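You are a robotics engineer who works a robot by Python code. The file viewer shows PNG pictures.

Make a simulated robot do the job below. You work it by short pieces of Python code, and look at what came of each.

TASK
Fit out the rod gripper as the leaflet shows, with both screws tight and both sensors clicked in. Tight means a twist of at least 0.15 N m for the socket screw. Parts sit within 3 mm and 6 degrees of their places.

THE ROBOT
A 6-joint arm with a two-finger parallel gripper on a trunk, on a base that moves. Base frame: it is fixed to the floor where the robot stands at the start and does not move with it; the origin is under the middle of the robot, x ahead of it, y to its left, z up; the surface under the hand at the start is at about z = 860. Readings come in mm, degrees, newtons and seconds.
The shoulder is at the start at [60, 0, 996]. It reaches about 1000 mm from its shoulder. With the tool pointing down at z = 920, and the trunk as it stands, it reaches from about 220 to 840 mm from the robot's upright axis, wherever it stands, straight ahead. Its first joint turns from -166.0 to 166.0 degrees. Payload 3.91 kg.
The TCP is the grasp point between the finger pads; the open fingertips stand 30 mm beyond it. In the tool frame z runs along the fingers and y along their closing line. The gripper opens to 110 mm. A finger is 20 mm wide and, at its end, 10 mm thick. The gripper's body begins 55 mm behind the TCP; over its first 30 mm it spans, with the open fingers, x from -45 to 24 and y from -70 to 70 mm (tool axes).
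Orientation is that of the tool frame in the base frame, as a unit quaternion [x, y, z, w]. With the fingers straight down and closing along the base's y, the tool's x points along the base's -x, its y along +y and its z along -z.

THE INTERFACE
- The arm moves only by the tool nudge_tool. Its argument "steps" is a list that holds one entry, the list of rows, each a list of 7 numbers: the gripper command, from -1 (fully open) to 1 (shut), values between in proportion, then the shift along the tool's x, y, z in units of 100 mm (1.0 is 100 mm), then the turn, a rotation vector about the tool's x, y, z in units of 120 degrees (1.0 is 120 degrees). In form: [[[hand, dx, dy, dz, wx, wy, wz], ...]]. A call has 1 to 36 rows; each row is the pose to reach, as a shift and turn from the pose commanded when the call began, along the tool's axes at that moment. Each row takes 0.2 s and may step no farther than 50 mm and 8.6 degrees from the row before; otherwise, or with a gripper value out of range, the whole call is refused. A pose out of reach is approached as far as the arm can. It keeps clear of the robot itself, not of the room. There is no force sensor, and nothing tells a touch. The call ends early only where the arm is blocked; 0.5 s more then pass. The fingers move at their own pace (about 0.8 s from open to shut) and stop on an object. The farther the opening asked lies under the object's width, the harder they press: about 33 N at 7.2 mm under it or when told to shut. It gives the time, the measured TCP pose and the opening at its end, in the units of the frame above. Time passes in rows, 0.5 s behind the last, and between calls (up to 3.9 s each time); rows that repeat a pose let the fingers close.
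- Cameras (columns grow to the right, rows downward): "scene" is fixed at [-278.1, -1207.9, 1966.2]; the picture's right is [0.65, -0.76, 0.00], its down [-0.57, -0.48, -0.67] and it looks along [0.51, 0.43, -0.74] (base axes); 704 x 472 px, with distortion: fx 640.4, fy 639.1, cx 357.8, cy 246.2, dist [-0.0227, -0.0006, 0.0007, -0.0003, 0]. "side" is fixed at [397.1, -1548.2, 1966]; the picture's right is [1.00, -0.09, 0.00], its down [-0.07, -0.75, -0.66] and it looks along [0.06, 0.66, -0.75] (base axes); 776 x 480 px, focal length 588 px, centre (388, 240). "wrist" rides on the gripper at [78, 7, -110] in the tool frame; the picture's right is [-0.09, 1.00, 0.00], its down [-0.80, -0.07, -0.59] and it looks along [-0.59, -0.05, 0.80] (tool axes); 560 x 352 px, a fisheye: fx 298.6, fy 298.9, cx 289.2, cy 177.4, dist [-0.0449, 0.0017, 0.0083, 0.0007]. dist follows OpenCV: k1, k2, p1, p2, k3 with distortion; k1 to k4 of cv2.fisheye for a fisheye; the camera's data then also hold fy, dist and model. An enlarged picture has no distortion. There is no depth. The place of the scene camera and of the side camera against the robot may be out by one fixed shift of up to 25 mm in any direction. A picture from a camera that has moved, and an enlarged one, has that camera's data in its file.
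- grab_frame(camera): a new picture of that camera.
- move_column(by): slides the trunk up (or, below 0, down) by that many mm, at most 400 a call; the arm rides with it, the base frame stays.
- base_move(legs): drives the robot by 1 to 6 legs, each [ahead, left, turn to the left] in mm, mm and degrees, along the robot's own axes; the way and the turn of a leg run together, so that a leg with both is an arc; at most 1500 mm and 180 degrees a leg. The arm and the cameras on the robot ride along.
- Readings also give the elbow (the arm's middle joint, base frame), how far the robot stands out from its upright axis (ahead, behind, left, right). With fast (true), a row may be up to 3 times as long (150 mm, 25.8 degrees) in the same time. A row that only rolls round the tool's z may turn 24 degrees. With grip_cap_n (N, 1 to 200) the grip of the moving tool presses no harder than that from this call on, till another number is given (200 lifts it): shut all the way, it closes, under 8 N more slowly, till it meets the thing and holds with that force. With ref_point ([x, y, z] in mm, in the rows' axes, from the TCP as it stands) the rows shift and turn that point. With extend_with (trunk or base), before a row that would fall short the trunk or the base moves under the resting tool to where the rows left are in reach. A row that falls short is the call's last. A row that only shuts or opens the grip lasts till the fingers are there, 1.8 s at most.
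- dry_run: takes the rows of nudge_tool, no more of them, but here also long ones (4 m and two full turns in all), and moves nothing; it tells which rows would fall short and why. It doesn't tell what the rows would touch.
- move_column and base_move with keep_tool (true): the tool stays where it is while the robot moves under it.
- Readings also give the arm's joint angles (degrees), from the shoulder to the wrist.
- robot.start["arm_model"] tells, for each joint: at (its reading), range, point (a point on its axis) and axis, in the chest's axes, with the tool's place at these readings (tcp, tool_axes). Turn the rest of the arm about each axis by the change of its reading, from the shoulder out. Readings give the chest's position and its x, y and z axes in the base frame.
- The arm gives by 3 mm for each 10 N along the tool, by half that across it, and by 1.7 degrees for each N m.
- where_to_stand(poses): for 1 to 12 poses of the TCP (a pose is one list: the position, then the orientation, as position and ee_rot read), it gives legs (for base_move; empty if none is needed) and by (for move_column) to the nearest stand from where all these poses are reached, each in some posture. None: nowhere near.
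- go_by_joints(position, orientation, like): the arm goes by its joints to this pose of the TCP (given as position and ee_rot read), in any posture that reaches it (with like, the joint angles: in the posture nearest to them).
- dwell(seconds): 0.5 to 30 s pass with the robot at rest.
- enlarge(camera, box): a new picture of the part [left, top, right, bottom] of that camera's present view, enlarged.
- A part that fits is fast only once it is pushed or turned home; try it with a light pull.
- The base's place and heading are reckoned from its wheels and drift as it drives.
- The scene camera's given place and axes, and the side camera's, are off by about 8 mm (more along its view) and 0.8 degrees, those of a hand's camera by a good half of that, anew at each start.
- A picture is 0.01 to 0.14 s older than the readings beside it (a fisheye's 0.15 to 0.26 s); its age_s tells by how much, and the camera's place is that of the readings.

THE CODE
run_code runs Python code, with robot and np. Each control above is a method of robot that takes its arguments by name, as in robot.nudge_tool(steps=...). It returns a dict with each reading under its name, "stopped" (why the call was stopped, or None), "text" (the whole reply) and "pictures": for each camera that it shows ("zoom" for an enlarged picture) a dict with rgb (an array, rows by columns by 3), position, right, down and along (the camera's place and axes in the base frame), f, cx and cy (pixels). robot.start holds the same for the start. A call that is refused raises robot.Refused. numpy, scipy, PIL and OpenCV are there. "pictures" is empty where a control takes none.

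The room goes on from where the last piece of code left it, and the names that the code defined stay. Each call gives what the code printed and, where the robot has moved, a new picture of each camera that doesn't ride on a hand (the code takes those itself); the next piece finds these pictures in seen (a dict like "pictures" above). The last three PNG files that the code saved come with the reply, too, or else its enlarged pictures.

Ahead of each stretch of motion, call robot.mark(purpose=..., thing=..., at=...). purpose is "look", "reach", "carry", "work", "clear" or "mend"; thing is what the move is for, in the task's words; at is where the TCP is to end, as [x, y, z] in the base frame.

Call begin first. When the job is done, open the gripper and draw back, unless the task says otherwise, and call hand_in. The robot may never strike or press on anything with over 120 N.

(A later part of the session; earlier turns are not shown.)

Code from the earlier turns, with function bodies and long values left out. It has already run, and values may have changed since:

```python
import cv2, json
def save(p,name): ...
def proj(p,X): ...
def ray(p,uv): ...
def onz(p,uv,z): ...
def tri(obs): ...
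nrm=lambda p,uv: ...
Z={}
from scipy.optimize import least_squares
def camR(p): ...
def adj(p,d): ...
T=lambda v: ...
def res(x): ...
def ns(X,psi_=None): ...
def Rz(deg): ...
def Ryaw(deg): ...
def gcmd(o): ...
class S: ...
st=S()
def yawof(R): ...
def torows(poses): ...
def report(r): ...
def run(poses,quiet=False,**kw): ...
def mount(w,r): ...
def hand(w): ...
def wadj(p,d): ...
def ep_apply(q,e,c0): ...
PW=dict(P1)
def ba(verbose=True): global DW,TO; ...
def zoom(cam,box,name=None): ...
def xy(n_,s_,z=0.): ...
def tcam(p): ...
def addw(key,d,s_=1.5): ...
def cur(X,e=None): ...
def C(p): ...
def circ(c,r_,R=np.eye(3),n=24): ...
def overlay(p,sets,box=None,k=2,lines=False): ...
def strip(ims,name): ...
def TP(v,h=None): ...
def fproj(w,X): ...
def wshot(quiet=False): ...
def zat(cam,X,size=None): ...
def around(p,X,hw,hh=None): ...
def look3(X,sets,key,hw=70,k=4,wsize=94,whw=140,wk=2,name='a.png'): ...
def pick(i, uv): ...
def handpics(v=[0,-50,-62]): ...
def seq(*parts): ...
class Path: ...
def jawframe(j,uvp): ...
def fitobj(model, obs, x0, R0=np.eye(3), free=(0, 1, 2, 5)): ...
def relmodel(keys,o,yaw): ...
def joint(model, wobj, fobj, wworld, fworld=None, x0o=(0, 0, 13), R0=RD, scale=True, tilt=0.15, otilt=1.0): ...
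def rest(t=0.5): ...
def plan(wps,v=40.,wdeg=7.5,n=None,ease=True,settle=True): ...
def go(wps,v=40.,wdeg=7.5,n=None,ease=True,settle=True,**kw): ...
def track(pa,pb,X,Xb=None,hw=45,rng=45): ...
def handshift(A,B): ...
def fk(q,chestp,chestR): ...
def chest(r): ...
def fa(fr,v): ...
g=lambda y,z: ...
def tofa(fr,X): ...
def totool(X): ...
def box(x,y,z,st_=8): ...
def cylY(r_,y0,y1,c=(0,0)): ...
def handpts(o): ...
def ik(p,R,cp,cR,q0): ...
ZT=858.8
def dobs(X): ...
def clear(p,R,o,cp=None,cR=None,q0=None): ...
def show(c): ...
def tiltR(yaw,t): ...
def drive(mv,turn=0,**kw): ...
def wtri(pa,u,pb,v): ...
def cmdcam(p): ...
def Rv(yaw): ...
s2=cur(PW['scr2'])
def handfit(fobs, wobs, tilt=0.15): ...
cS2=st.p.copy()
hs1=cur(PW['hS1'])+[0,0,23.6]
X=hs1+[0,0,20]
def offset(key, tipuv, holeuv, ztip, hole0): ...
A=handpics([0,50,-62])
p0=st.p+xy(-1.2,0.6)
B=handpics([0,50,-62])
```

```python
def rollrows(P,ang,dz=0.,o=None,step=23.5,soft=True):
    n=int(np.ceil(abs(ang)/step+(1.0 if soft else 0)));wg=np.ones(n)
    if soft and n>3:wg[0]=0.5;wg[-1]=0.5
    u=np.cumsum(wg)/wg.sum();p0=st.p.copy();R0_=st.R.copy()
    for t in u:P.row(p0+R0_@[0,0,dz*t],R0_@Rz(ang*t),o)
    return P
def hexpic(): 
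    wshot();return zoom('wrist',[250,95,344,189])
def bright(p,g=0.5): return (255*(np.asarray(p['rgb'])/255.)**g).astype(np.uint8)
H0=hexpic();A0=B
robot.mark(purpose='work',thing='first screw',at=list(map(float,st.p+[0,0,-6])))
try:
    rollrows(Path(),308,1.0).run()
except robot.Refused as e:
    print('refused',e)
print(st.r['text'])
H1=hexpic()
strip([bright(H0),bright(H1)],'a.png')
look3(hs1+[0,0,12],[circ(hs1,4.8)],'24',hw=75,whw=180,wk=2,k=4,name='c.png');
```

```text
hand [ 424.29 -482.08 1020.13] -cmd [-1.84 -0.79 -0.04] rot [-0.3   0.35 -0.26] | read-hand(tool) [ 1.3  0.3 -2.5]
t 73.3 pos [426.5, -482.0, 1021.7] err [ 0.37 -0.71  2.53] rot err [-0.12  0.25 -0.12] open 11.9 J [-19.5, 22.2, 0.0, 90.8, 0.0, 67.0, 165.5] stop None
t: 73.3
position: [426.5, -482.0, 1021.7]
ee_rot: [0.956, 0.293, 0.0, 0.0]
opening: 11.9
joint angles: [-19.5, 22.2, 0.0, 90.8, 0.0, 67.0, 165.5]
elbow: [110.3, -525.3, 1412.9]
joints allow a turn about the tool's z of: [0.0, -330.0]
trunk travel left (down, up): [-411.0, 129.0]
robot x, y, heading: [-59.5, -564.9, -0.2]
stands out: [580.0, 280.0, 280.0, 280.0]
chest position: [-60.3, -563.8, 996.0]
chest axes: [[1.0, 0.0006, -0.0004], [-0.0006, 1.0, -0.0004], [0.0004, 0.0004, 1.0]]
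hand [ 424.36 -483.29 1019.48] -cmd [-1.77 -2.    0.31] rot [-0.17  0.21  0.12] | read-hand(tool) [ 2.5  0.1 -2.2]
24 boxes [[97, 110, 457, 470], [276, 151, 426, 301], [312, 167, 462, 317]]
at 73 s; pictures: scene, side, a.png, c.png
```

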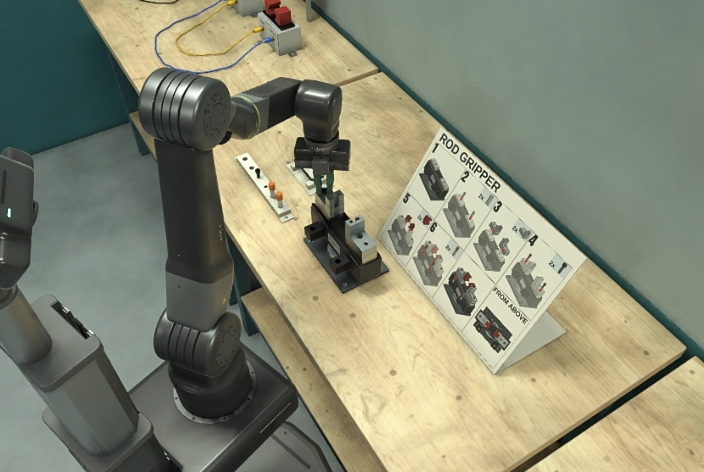

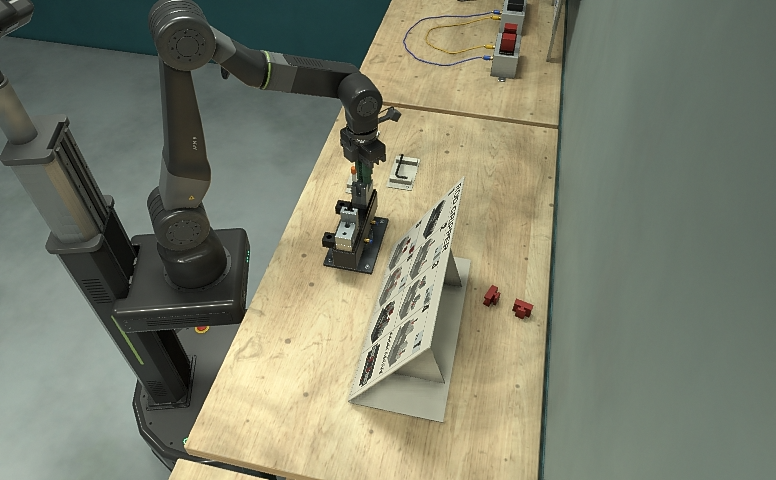

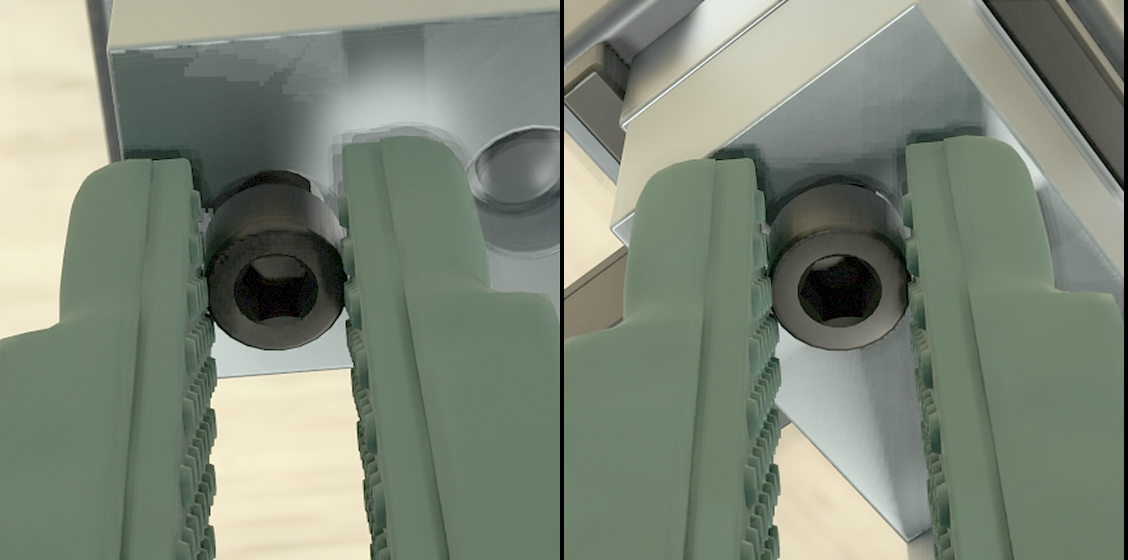

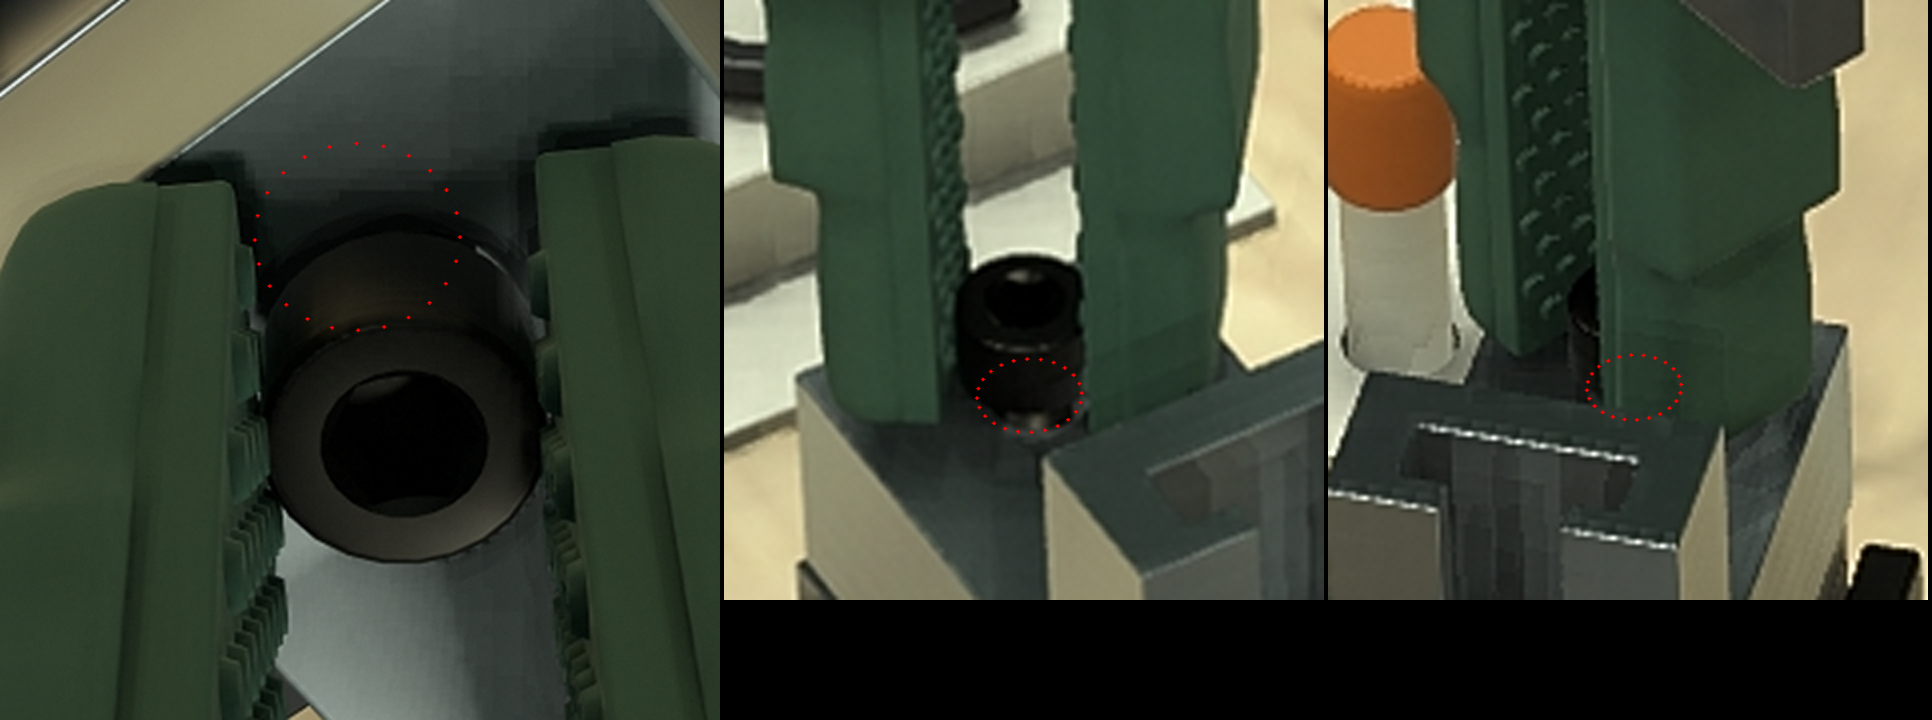

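```python
def cycle(up,dz,ang=331,pre=0.0):
    P=Path()
    if abs(up)>0.3:P.row(st.p+[0,0,up])
    P.row(o=21);rollrows(P,-ang);P.row(o=0);rollrows(P,ang,dz+pre)
    return P.run()
def headpic(): return zoom('scene',sbox)
c=proj(C(Z['sc_all']),hs1+[0,0,12]);sbox=[c[0]-58,c[1]-39,c[0]+59,c[1]+39]
S=[headpic()];Hs=[H1]
cycle(2.2,1.15,pre=0.6)
Hs.append(hexpic());S.append(headpic())
def showscrew(X):
    strip([bright(h)[130:400,170:390] for h in Hs[-6:]],'a.png')
    strip([cv2.resize(bright(s_,0.6)[slice(*around(s_,X,40,45)[1::2]),slice(*around(s_,X,40,45)[0::2])],None,fx=4,fy=4,interpolation=cv2.INTER_CUBIC) for s_ in S[-6:]],'b.png')
    print('sink',[round(float((track(S[i],S[i+1],X,X,hw=16,rng=8)[0]-proj(C(S[i]),X))[1]/((proj(C(S[i]),X+[0,0,-10])-proj(C(S[i]),X))[1]/10)),2) for i in range(len(S)-1)])
showscrew(hs1+[0,0,12])
```

```text
t 81.8 pos [425.3, -482.2, 1019.2] err [-0.84 -0.92 -0.42] rot err [ 0.09 -0.04 -0.59] open 11.6 J [-19.5, 22.1, 0.0, 91.1, 0.2, 66.4, 165.9] stop None
hand [ 424.92 -483.19 1017.53] -cmd [-1.22 -1.9  -2.09] rot [ 0.08 -0.03 -0.47] | read-hand(tool) [ 0.9 -0.6 -1.7]
sink [1.04]
at 82 s; pictures: scene, side, a.png, b.png
```

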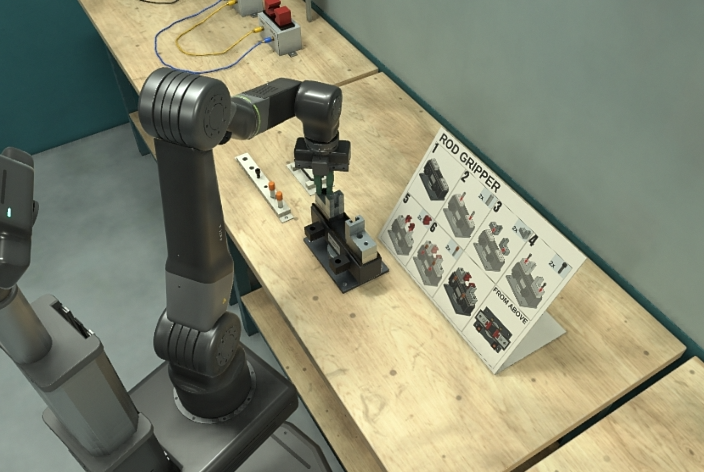

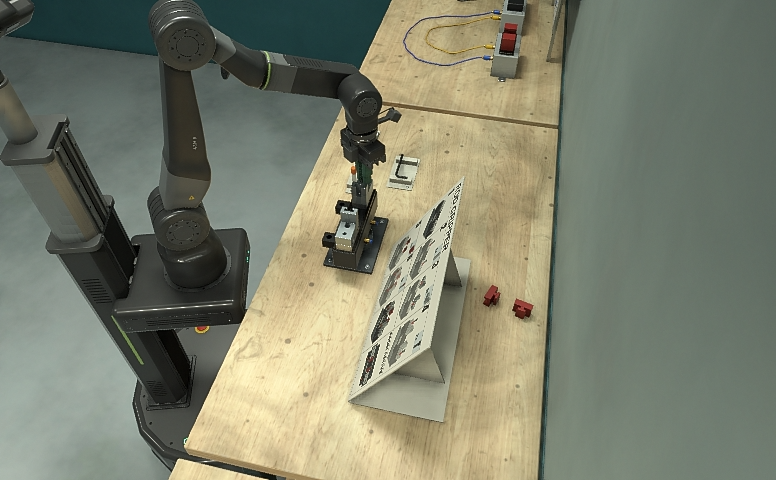

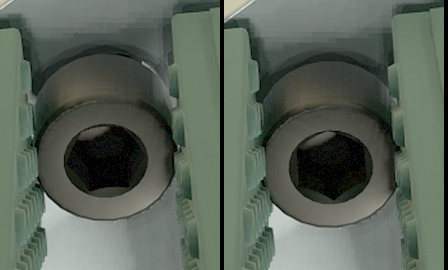

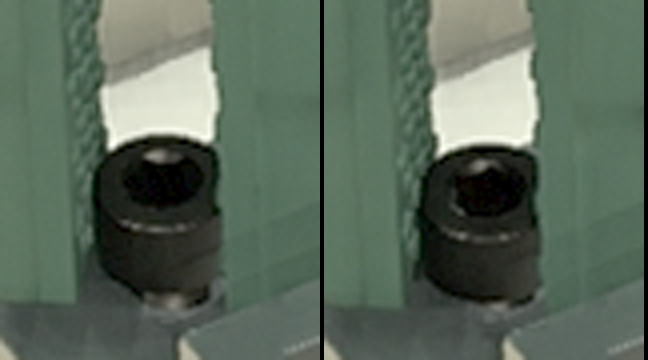

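```python
def cycle(up,dz,ang=331,pre=0.0):
    P=Path()
    if up>1.2:P.row(st.p+[0,0,up]);up=0
    P.row(o=21);rollrows(P,-ang,-up);P.row(o=0);rollrows(P,ang,dz+pre)
    return P.run()
for up in(1.1,0.0):
    cycle(up,1.15)
    Hs.append(hexpic());S.append(headpic())
showscrew(hs1+[0,0,11])
```

```text
t 90.4 pos [425.2, -482.3, 1017.8] err [-0.94 -1.02 -1.77] rot err [-0.15  0.36 -0.48] open 12.1 J [-19.6, 22.5, 0.0, 90.9, 0.0, 66.8, 165.9] stop None
hand [ 424.62 -484.21 1016.71] -cmd [-1.52 -2.93 -2.86] rot [-0.16  0.4  -0.41] | read-hand(tool) [ 1.5 -1.3 -1.1]
t 98.9 pos [426.0, -481.8, 1018.5] err [-0.15 -0.52  0.08] rot err [-0.09  0.14 -0.74] open 11.8 J [-19.5, 22.4, 0.0, 91.1, 0.1, 66.3, 166.0] stop None
hand [ 424.2  -484.03 1015.74] -cmd [-1.95 -2.74 -2.68] rot [-0.04  0.16 -0.55] | read-hand(tool) [ 2.7 -0.9 -2.7]
sink [1.03, 1.07, 0.81]
at 99 s; pictures: scene, side, a.png, b.png
```

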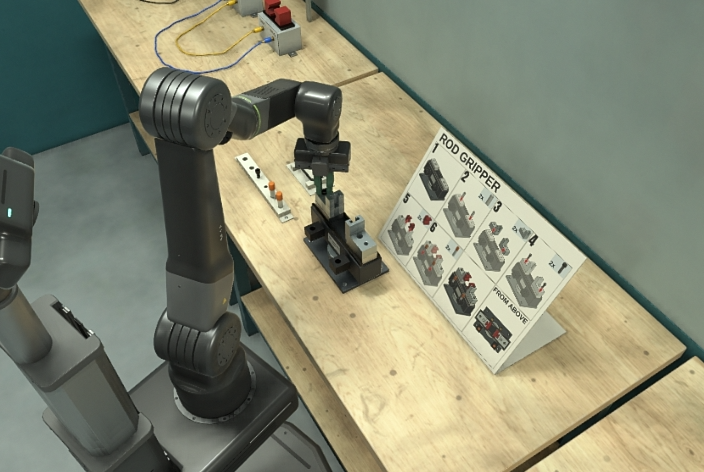

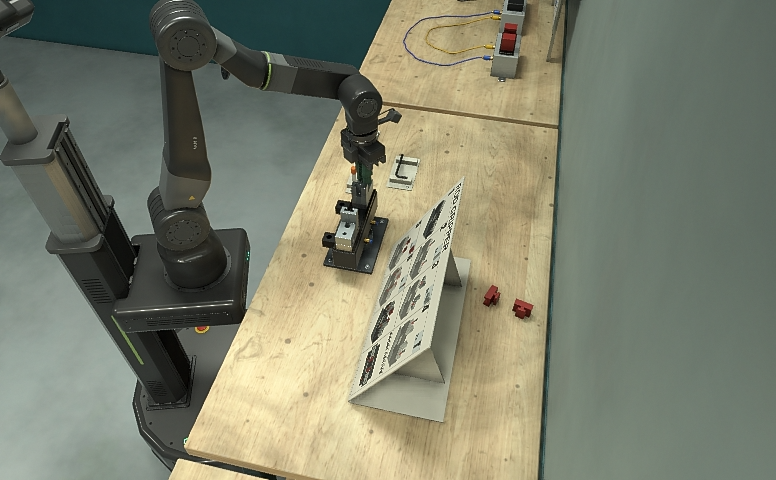

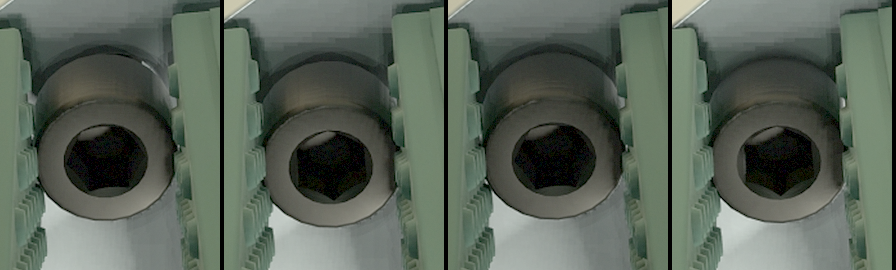

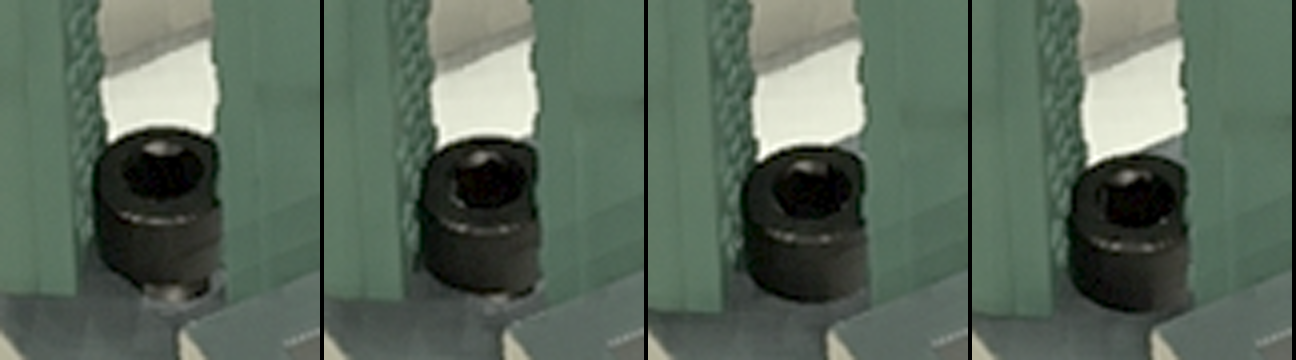

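```python
cycle(0.6,1.1)
Hs.append(hexpic());S.append(headpic())
showscrew(hs1+[0,0,10])
q=C(S[-1]);print(around(S[-1],hs1+[0,0,10],40,45),[((proj(q,hs1+[0,0,z])-around(S[-1],hs1+[0,0,10],40,45)[:2])*4).round(1) for z in(0,8,9,10)])
```

```text
t 107.3 pos [426.3, -481.6, 1018.1] err [ 0.15 -0.32  0.18] rot err [ 0.17  0.1  -0.01] open 11.9 J [-19.5, 22.4, 0.0, 91.1, 0.2, 66.3, 165.3] stop None
hand [ 425.18 -484.4  1014.79] -cmd [-0.97 -3.12 -3.13] rot [0.17 0.07 0.19] | read-hand(tool) [ 2.5 -1.7 -3.3]
sink [1.0, 1.04, 0.82, 0.43]
[305, 185, 385, 275] [array([167.1, 259.6]), array([164.2, 196.7]), array([163.9, 188.8]), array([163.5, 180.9])]
at 107 s; pictures: scene, side, a.png, b.png
```

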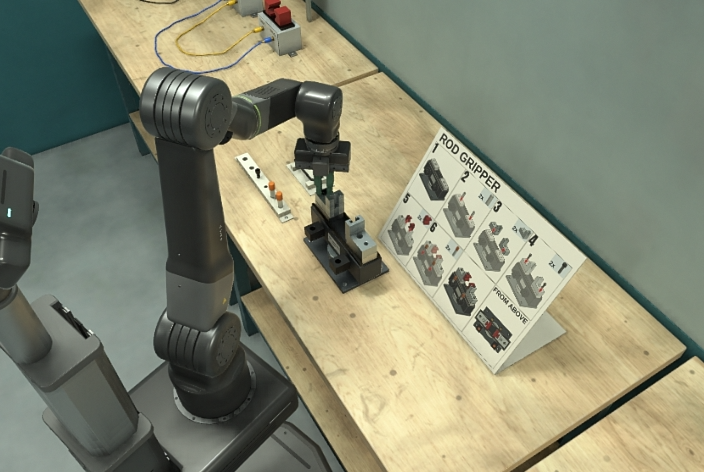

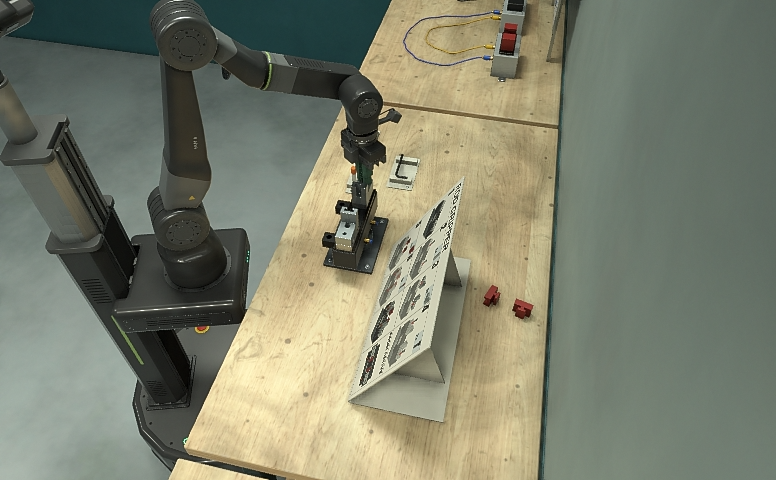

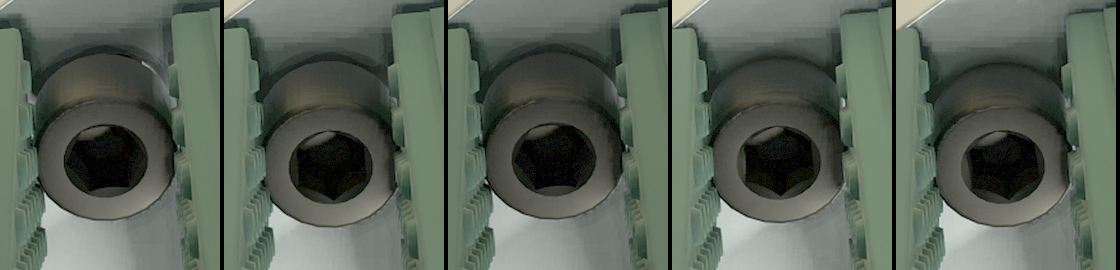

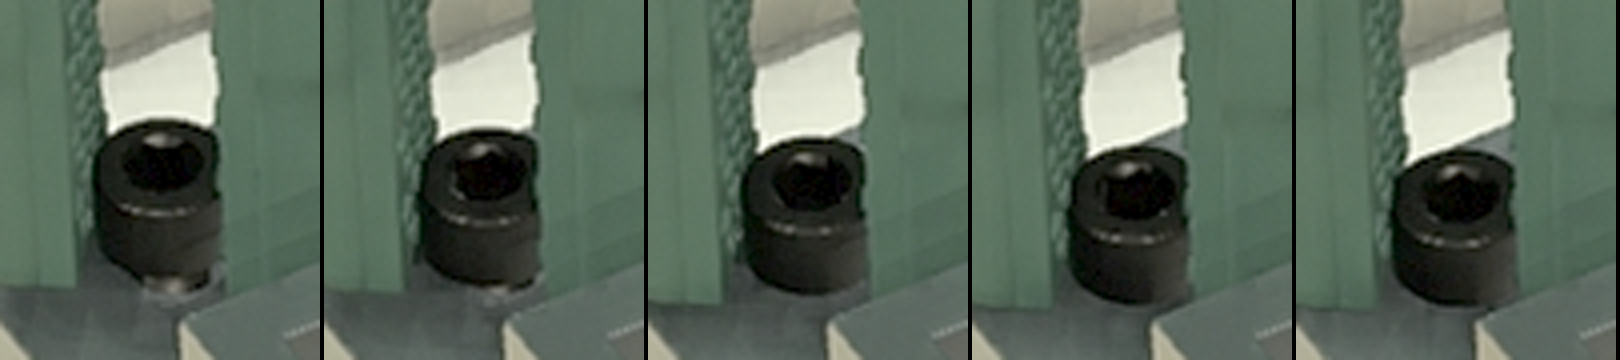

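```python
def rotmeas(pa,pb):
    # rotation of the hand about the vertical between two wrist pictures, from features on the table plane
    ga=cv2.cvtColor(np.asarray(pa['rgb']).astype(np.uint8),cv2.COLOR_RGB2GRAY);gb=cv2.cvtColor(np.asarray(pb['rgb']).astype(np.uint8),cv2.COLOR_RGB2GRAY)
    pts=cv2.goodFeaturesToTrack(ga,300,0.005,8)
    nx,ok,_=cv2.calcOpticalFlowPyrLK(ga,gb,pts,None,winSize=(25,25),maxLevel=2)
    return pts[ok[:,0]==1,0],nx[ok[:,0]==1,0]
def twist(PA,PB,zt):
    A_=[];B_=[]
    for pa,pb in zip(PA,PB):
        u,v=rotmeas(pa,pb);tc=tcam(pa);a=onz(tc,u,zt);b=onz(tc,v,zt);m=(np.linalg.norm(u-v,axis=1)>0.15)&(np.linalg.norm(a[:,:2],axis=1)<500);A_.append(a[m]);B_.append(b[m])
    a=np.vstack(A_)[:,:2];b=np.vstack(B_)[:,:2]
    f=lambda x:((a*(1+x[3]))@Rz(x[0])[:2,:2].T+x[1:3]-b).ravel()
    s=least_squares(f,np.zeros(4),loss='cauchy',f_scale=0.2);return s.x,len(a),np.median(np.abs(s.fun))
def wide(): return [zoom('wrist',[70,20,230,180]),zoom('wrist',[370,10,530,170])]
WA=wide();r0=st.r;ro0=st.roff.copy()
robot.mark(purpose='clear',thing='first screw',at=list(map(float,st.p+[0,0,45])))
Path().row(o=24).run()
wshot();WB=wide()
print('J6',r0['joint angles'][-1],st.r['joint angles'][-1],'cam yaw',ro0[2],st.roff[2],twist(WA,WB,st.p[2]-ZT))
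strip([np.asarray(p['rgb']).astype(np.uint8) for p in WA],'a.png')
```

```text
t 108.0 pos [427.1, -483.0, 1018.1] err [ 0.95 -1.72  0.18] rot err [ 0.17  0.1  -0.12] open 23.5 J [-19.4, 22.5, 0.0, 91.1, 0.2, 66.2, 165.3] stop None
hand [ 425.27 -484.76 1014.44] -cmd [-0.88 -3.48 -3.48] rot [0.14 0.1  0.11] | read-hand(tool) [ 2.5 -0.4 -3.6]
J6 165.3 165.3 cam yaw 0.19066304398311074 0.10873699295374294 (array([-2.82, -6.92, -1.38,  0.01]), 276, np.float64(3.2462984278885045))
at 108 s; pictures: scene, side, a.png
```

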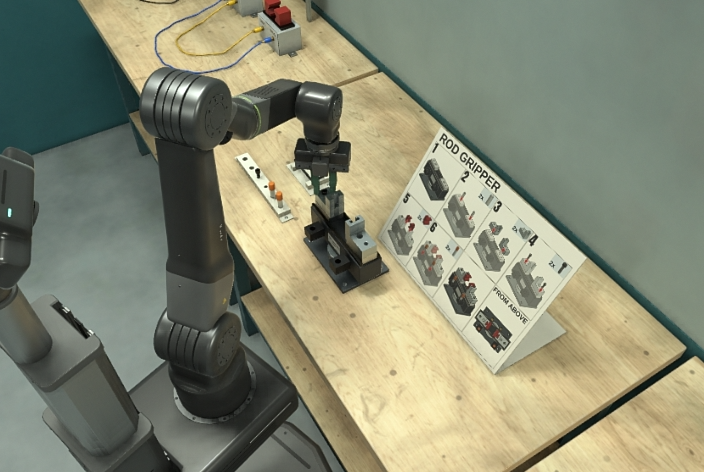

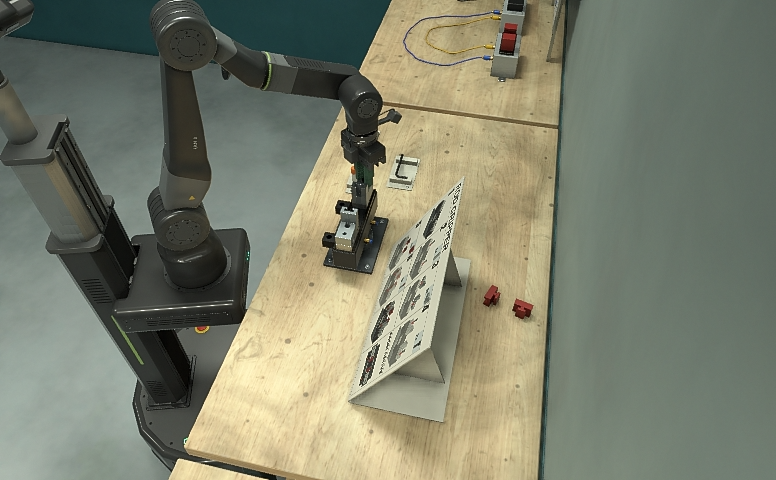

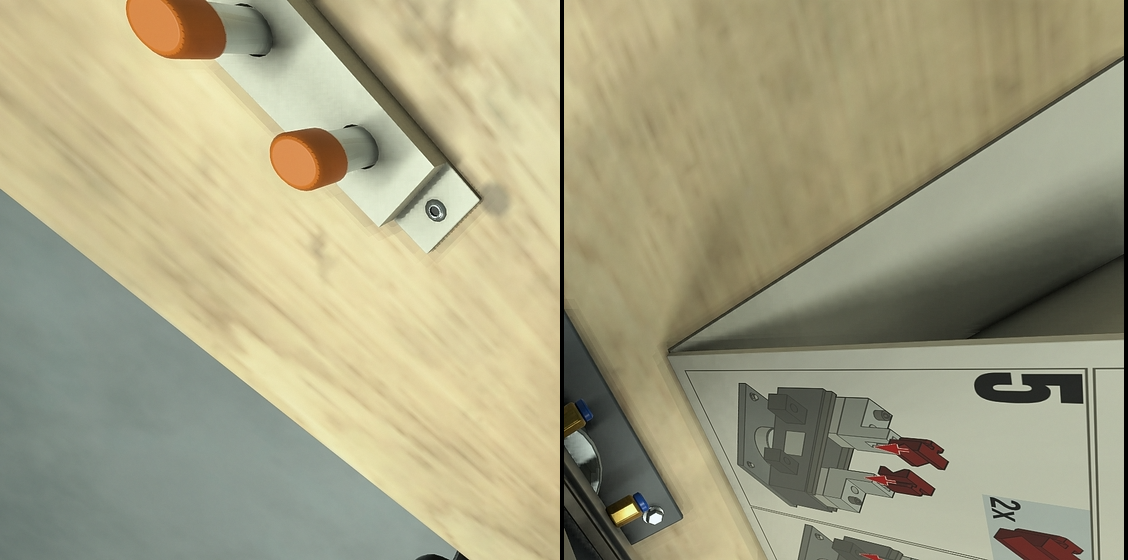

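```python
cSc1=st.p.copy()
s1=cur(PW['scr1']);pg=cS2+(s1-s2)+[0,0,17.3]
robot.mark(purpose='reach',thing='second screw',at=list(map(float,pg-[0,0,17.3])))
a=st.p.copy()
go([(a+[0,0,16],Rv(-140)),(a+xy(-12,-45,26),Rv(-90),28),(xy(510,170,1005),Rv(0),30),(pg+xy(1,8,24),Rv(62),30),(pg,Rv(72),30)],v=42,wdeg=22)
wshot();look3(s1,[circ(s1,6.5)],'25',whw=280,wk=1,wsize=120,hw=75);
```

```text
Traceback (most recent call last):
  File "code65", line 5, in <module>
    go([(a+[0,0,16],Rv(-140)),(a+xy(-12,-45,26),Rv(-90),28),(xy(510,170,1005),Rv(0),30),(pg+xy(1,8,24),Rv(62),30),(pg,Rv(72),30)],v=42,wdeg=22)
    ~~^^^^^^^^^^^^^^^^^^^^^^^^^^^^^^^^^^^^^^^^^^^^^^^^^^^^^^^^^^^^^^^^^^^^^^^^^^^^^^^^^^^^^^^^^^^^^^^^^^^^^^^^^^^^^^^^^^^^^^^^^^^^^^^^^^^^^^^^^
  File "code38", line 25, in go
    def go(wps,v=40.,wdeg=7.5,n=None,ease=True,settle=True,**kw): return Path().to(wps,v=v,wdeg=wdeg,n=n,ease=ease,settle=settle).run(**kw)
                                                                         ~~~~~~~~~~~~~~~~~~~~~~~~~~~~~~~~~~~~~~~~~~~~~~~~~~~~~~~~~~~~^^^^^^
  File "code25", line 17, in run
    r=run(ps[i:i+36],**kw)
  File "code13", line 41, in run
    r=robot.nudge_tool(steps=[torows(poses)],**kw)
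Refused: row 2 steps farther than a row can; nothing moved
at 108 s; pictures: scene, side
```

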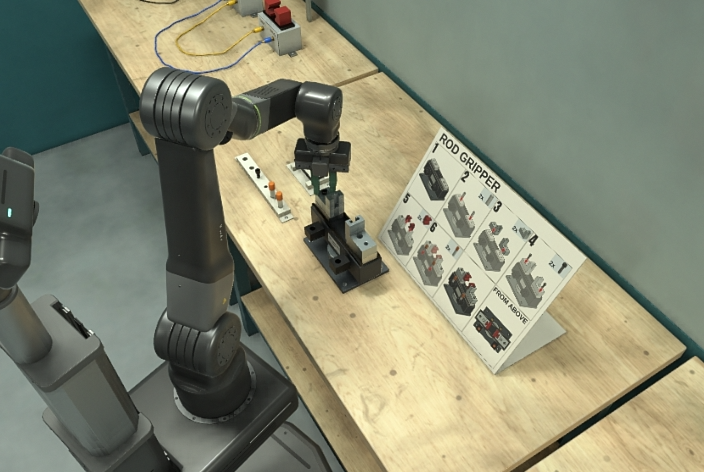

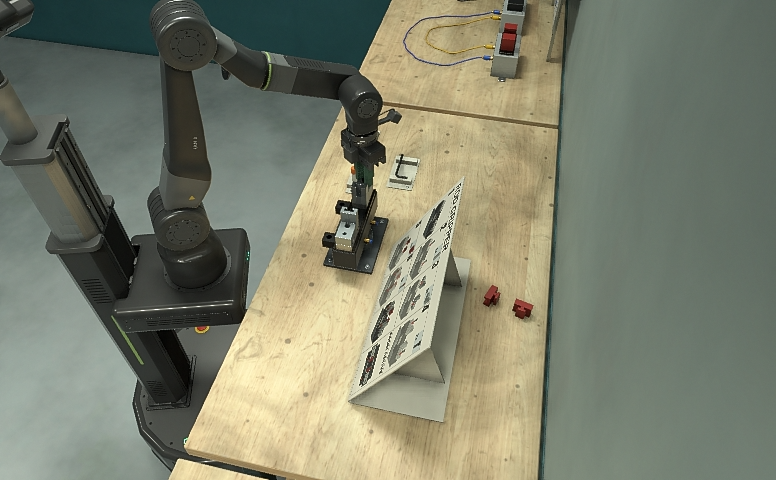

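```python
st.p,st.R,st.o=st.log[-1][0].copy(),st.log[-1][1].copy(),24.
a=st.p.copy()
go([(a+[0,0,18],Rv(-136)),(a+xy(-12,-45,26),Rv(-112),28),(xy(510,170,1000),Rv(-64),30),(pg+xy(1,8,24),Rv(-28),30),(pg,Rv(-18),30)],v=42,wdeg=8.3)
wshot();look3(s1,[circ(s1,6.5)],'25',whw=280,wk=1,wsize=120,hw=75);
```

```text
t 112.8 pos [441.0, -242.3, 942.4] err [ 1.96 -2.24 -0.94] rot err [-0.29 -0.07 -0.5 ] open 29.7 J [-43.1, 40.5, 0.0, 76.4, -0.3, 62.8, 61.6] stop None
hand [ 440.82 -243.61  941.01] -cmd [ 1.78 -3.55 -2.33] rot [-0.17 -0.05 -0.21] | read-hand(tool) [ 0.2  1.3 -1.4]
25 boxes [[0, 16, 553, 560], [271, 153, 421, 303], [312, 164, 462, 314]]
at 113 s; pictures: scene, side, a.png
```

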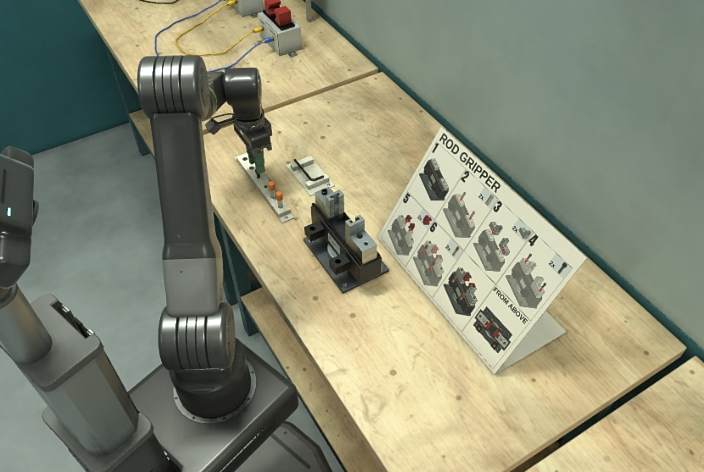

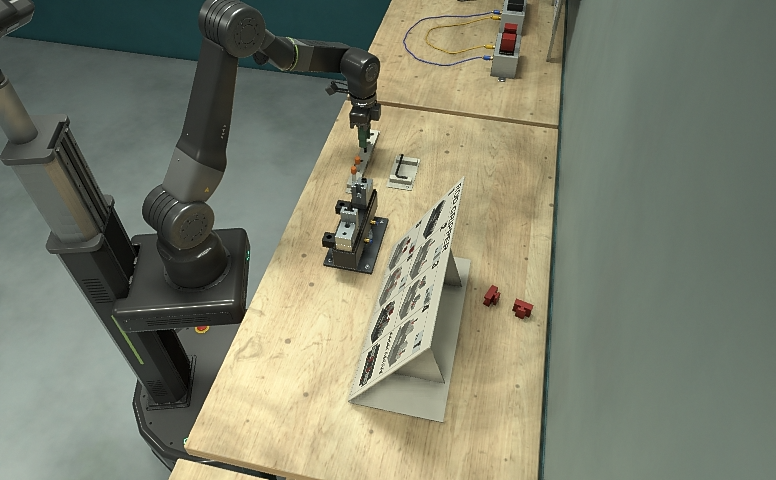

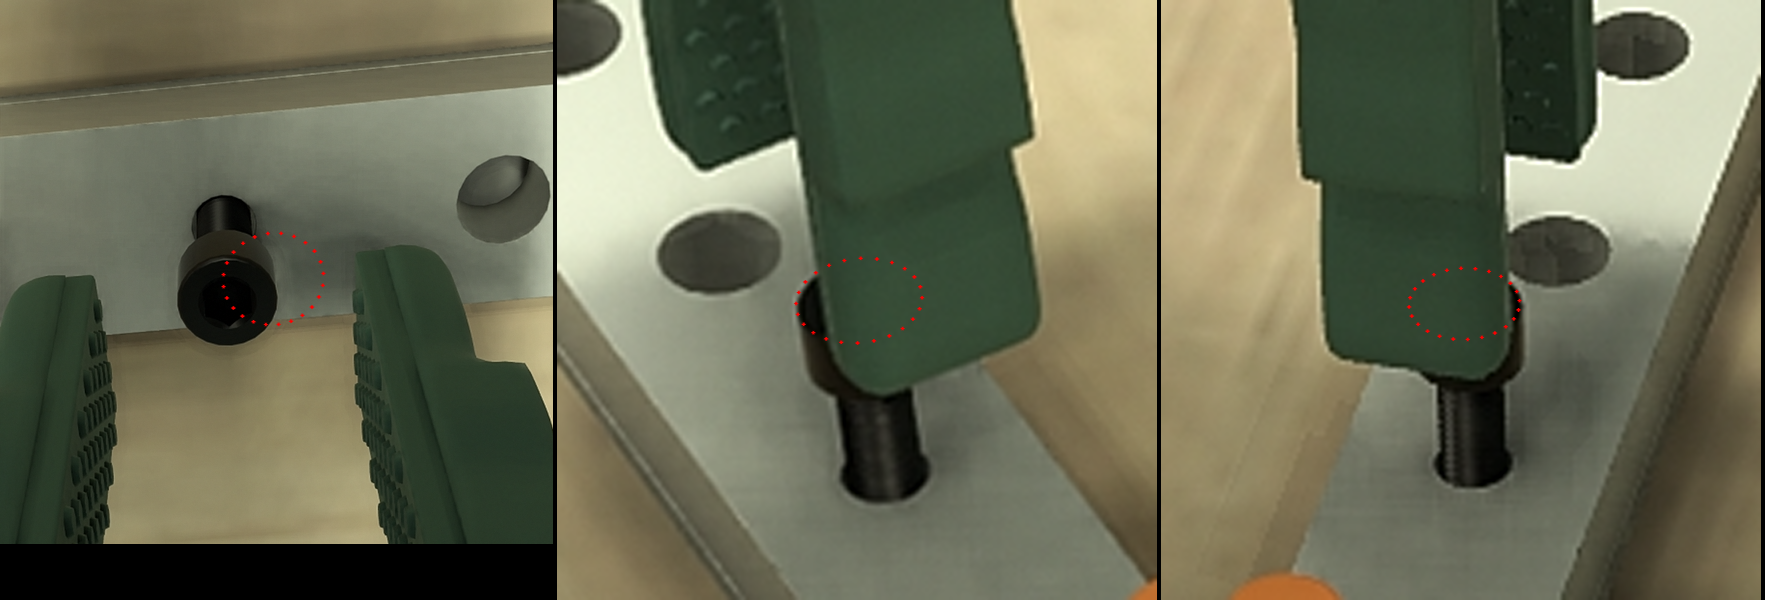

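```python
g_=14.85+0.7
ph,Rh=handfit([(Z['si_25'],[((-10,g_,30),pick(2,(1577,162)))]),(Z['sc_25'],[((10,g_,30),pick(1,(704,170)))])],[(Z['w_25'],[(s1,pick(0,(227,301)))])])
t=Rh.T@(s1-ph);print('screw top in tool',t)
t=onz(tcam(Z['w_25']),pick(0,(227,301)),(t[2]+40.3)/2);print(t)
assert abs(t[0])<4 and abs(t[1])<3 and 37<t[2]<44
tgt=st.p+st.R@np.array([t[0],t[1],t[2]-23.2])
Path().to([(st.p+st.R@np.array([t[0]*0.8,t[1]*0.8,8]),),(tgt,None,24)],v=9,settle=False).row(o=0).run()
wshot();Z['w_26']=zoom('wrist',[240,90,346,196],'b.png')
assert 9<st.r['opening']<14
hs2=cur(PW['hS2'])+[0,0,23.6]
dest=np.r_[(cSc1+hs2-hs1)[:2],hs2[2]+69]+xy(-0.3,-1.5)
robot.mark(purpose='carry',thing='second screw',at=list(map(float,dest+[0,0,-32])))
a=st.p.copy()
go([(a+[0,0,24],),(a+xy(6,10,85),Rv(0)),(xy(525,220,1075),Rv(45)),(xy(548,400,1094),Rv(90)),(dest+xy(0,-6,28),Rv(120)),(dest,Rv(130))],v=40,wdeg=8.3)
wshot();look3(hs2+[0,0,16],[circ(hs2,4.8)],'27',hw=75,whw=180,wk=2,k=4);
```

```text
hand-cmd [ 2.2   2.8  -3.8   0.02  0.   -0.01] res [ 0.5  0.6 -1.9  0.6  0.1 -0.7]
screw top in tool [ 0.22 -0.2  40.18]
[ 0.04 -0.23 40.24]
t 114.5 pos [439.2, -244.1, 925.3] err [ 0.19 -3.87 -1.  ] rot err [-0.38  0.06 -0.5 ] open 11.6 J [-43.2, 41.9, 0.0, 77.2, -0.4, 60.9, 61.6] stop None
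hand [ 440.64 -243.22  923.89] -cmd [ 1.64 -2.99 -2.41] rot [-0.5   0.11 -0.35] | read-hand(tool) [ 1.1 -1.3 -1.4]
t 119.8 pos [372.7, -646.8, 1053.8] err [-0.54 -2.11 -0.11] rot err [-0.18  0.4  -0.51] open 11.6 J [2.5, 13.5, 0.0, 95.8, 0.0, 70.7, -132.2] stop None
hand [ 371.04 -647.22 1052.57] -cmd [-2.2  -2.53 -1.34] rot [-0.09  0.41 -0.31] | read-hand(tool) [ 0.7 -1.5 -1.2]
27 boxes [[97, 115, 457, 475], [279, 155, 429, 305], [312, 165, 462, 315]]
at 120 s; pictures: scene, side, b.png, a.png
```

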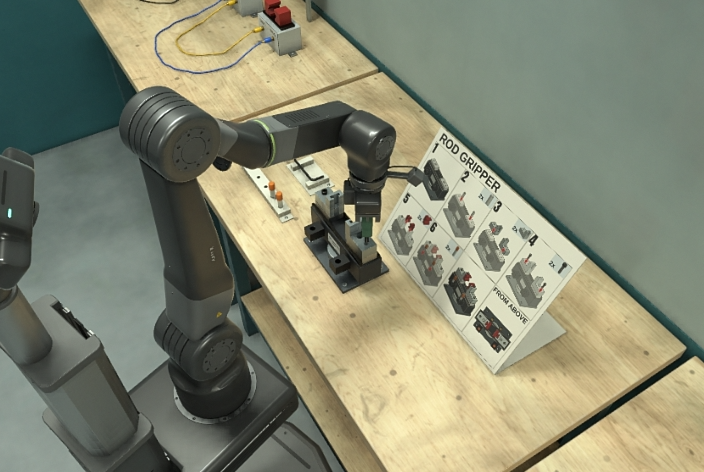

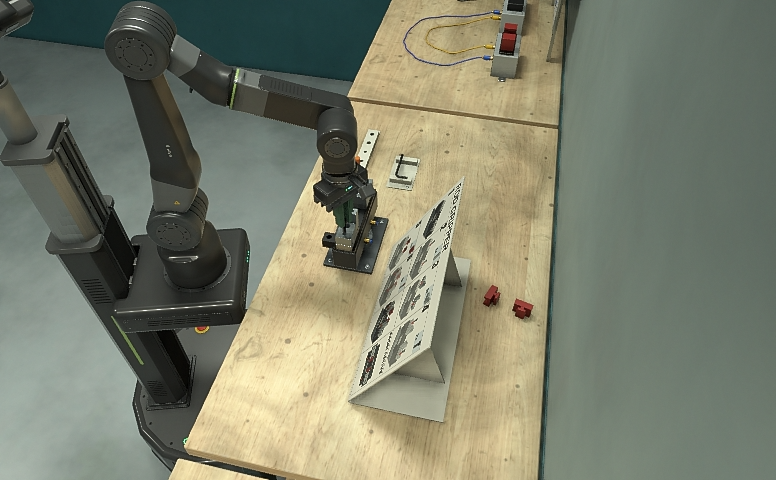

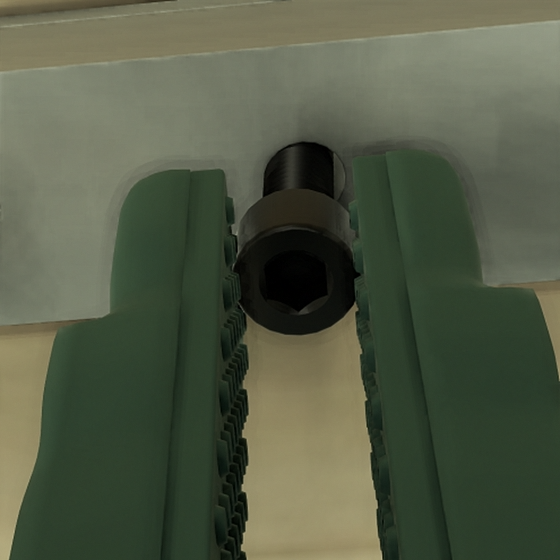

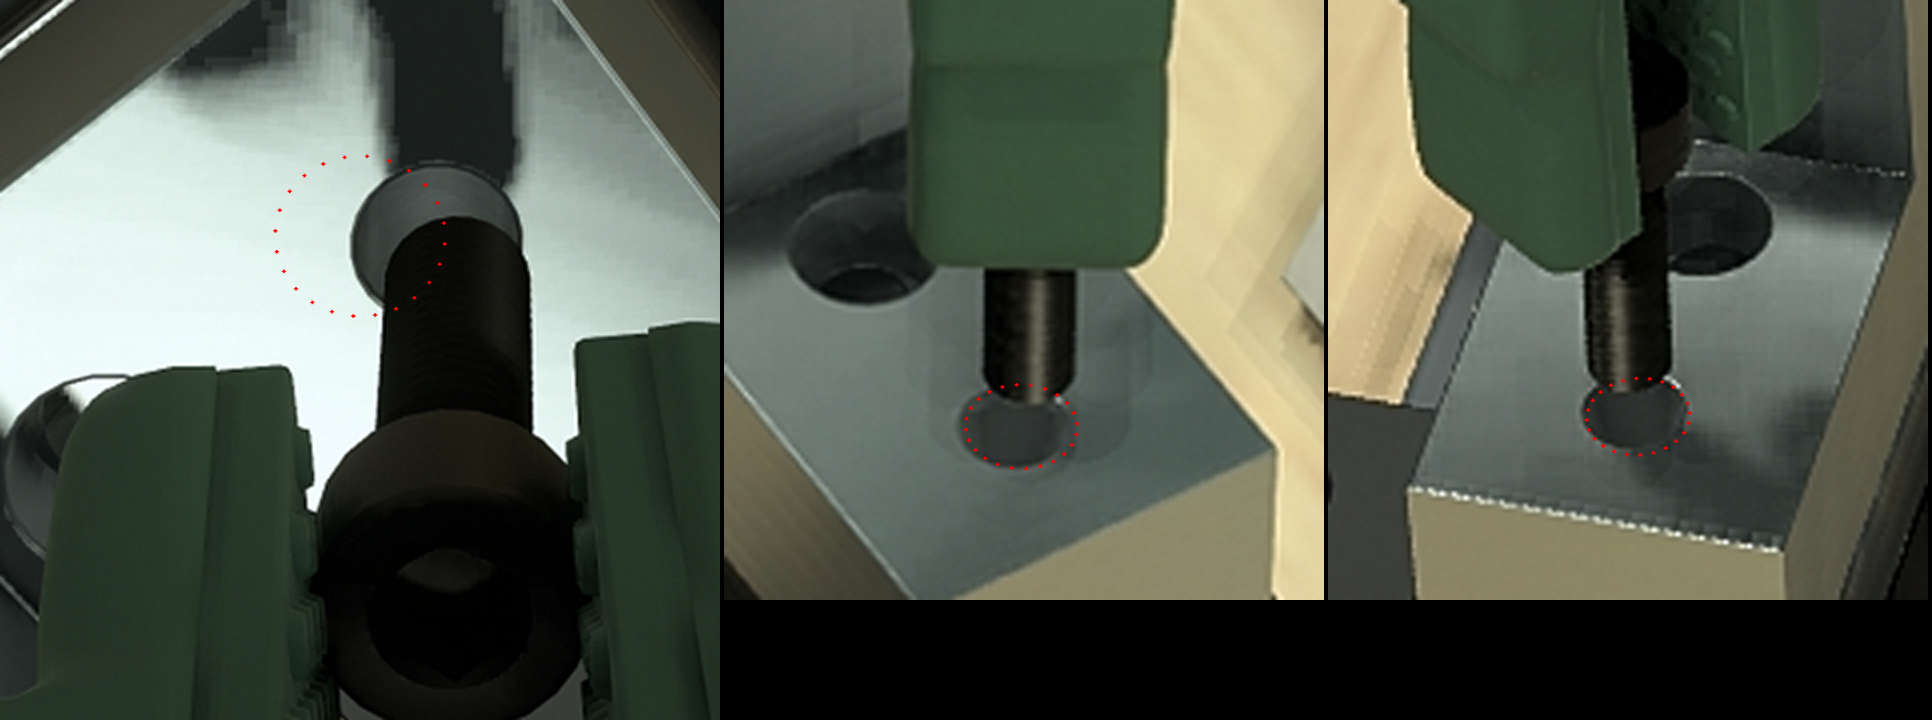

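```python
d=offset('27',[(458,285),(1029,374),(1630,361)],[(437,241),(1016,427),(1633,414)],60.5,hs2)
print('jaw hole - thread',ns(onz(C(Z['si_27']),pick(2,(1633,414)),hs2[2])-hs2),ns(onz(C(Z['sc_27']),pick(1,(1016,427)),hs2[2])-hs2))
tt=onz(tcam(Z['w_27']),pick(0,(458,285)),60.5);hd=onz(tcam(Z['w_27']),pick(0,(451,618)),23.2);print(tt,hd,'tip rel head ns',ns(st.R@(tt-hd)))
assert np.linalg.norm(d[:2])<3 and 5<d[2]<11
A=handpics([0,50,-62])
robot.mark(purpose='work',thing='second screw into the right jaw',at=list(map(float,st.p+[0,0,-32])))
p0=st.p-np.r_[d[:2],0]+xy(0.35,0);h=d[2]
run([(p0+[0,0,-dz],st.R,0) for dz in (2,h-1.5,h+2,h+7,h+13,h+18.5,h+22,h+24.3,h+25.3,h+25.4)])
B=handpics([0,50,-62]);dd=handshift(A,B);print('expected',-(h+23.3))
wshot();look3(hs2+[0,0,12],[circ(hs2,4.8)],'28',hw=75,whw=180,wk=2,k=4,name='c.png');
```

```text
tip in tool [-0.29  1.08 60.5 ] tip - hole (n,s,z) [0.32 1.38 8.46] res [ 0.4 -0.1  0.1 -1.1 -1.1  1.3]
jaw hole - thread [-0.53 -0.23  0.  ] [-0.48 -0.08 -0.  ]
[-0.29  1.08 60.5 ] [ 0.14 -0.05 23.2 ] tip rel head ns [ -0.83   0.61 -37.31]
t 121.9 pos [372.4, -646.4, 1022.4] err [-1.3  -3.01  2.35] rot err [-0.18  0.4  -0.51] open 11.6 J [2.4, 15.9, 0.0, 98.9, -0.1, 65.4, -132.0] stop None
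cmd [  0.03  -1.38 -33.86] seen [ -0.83  -0.51 -31.93] z only [-32.85 -31.76] q [0.91, 0.98]
expected -31.756589848740745
hand [ 369.82 -645.61 1020.7 ] -cmd [-3.87 -2.22  0.65] rot [-0.24  0.43 -0.33] | read-hand(tool) [ 2.3 -1.5 -1.7]
28 boxes [[102, 109, 462, 469], [278, 154, 428, 304], [312, 166, 462, 316]]
at 122 s; pictures: scene, side, c.png
```

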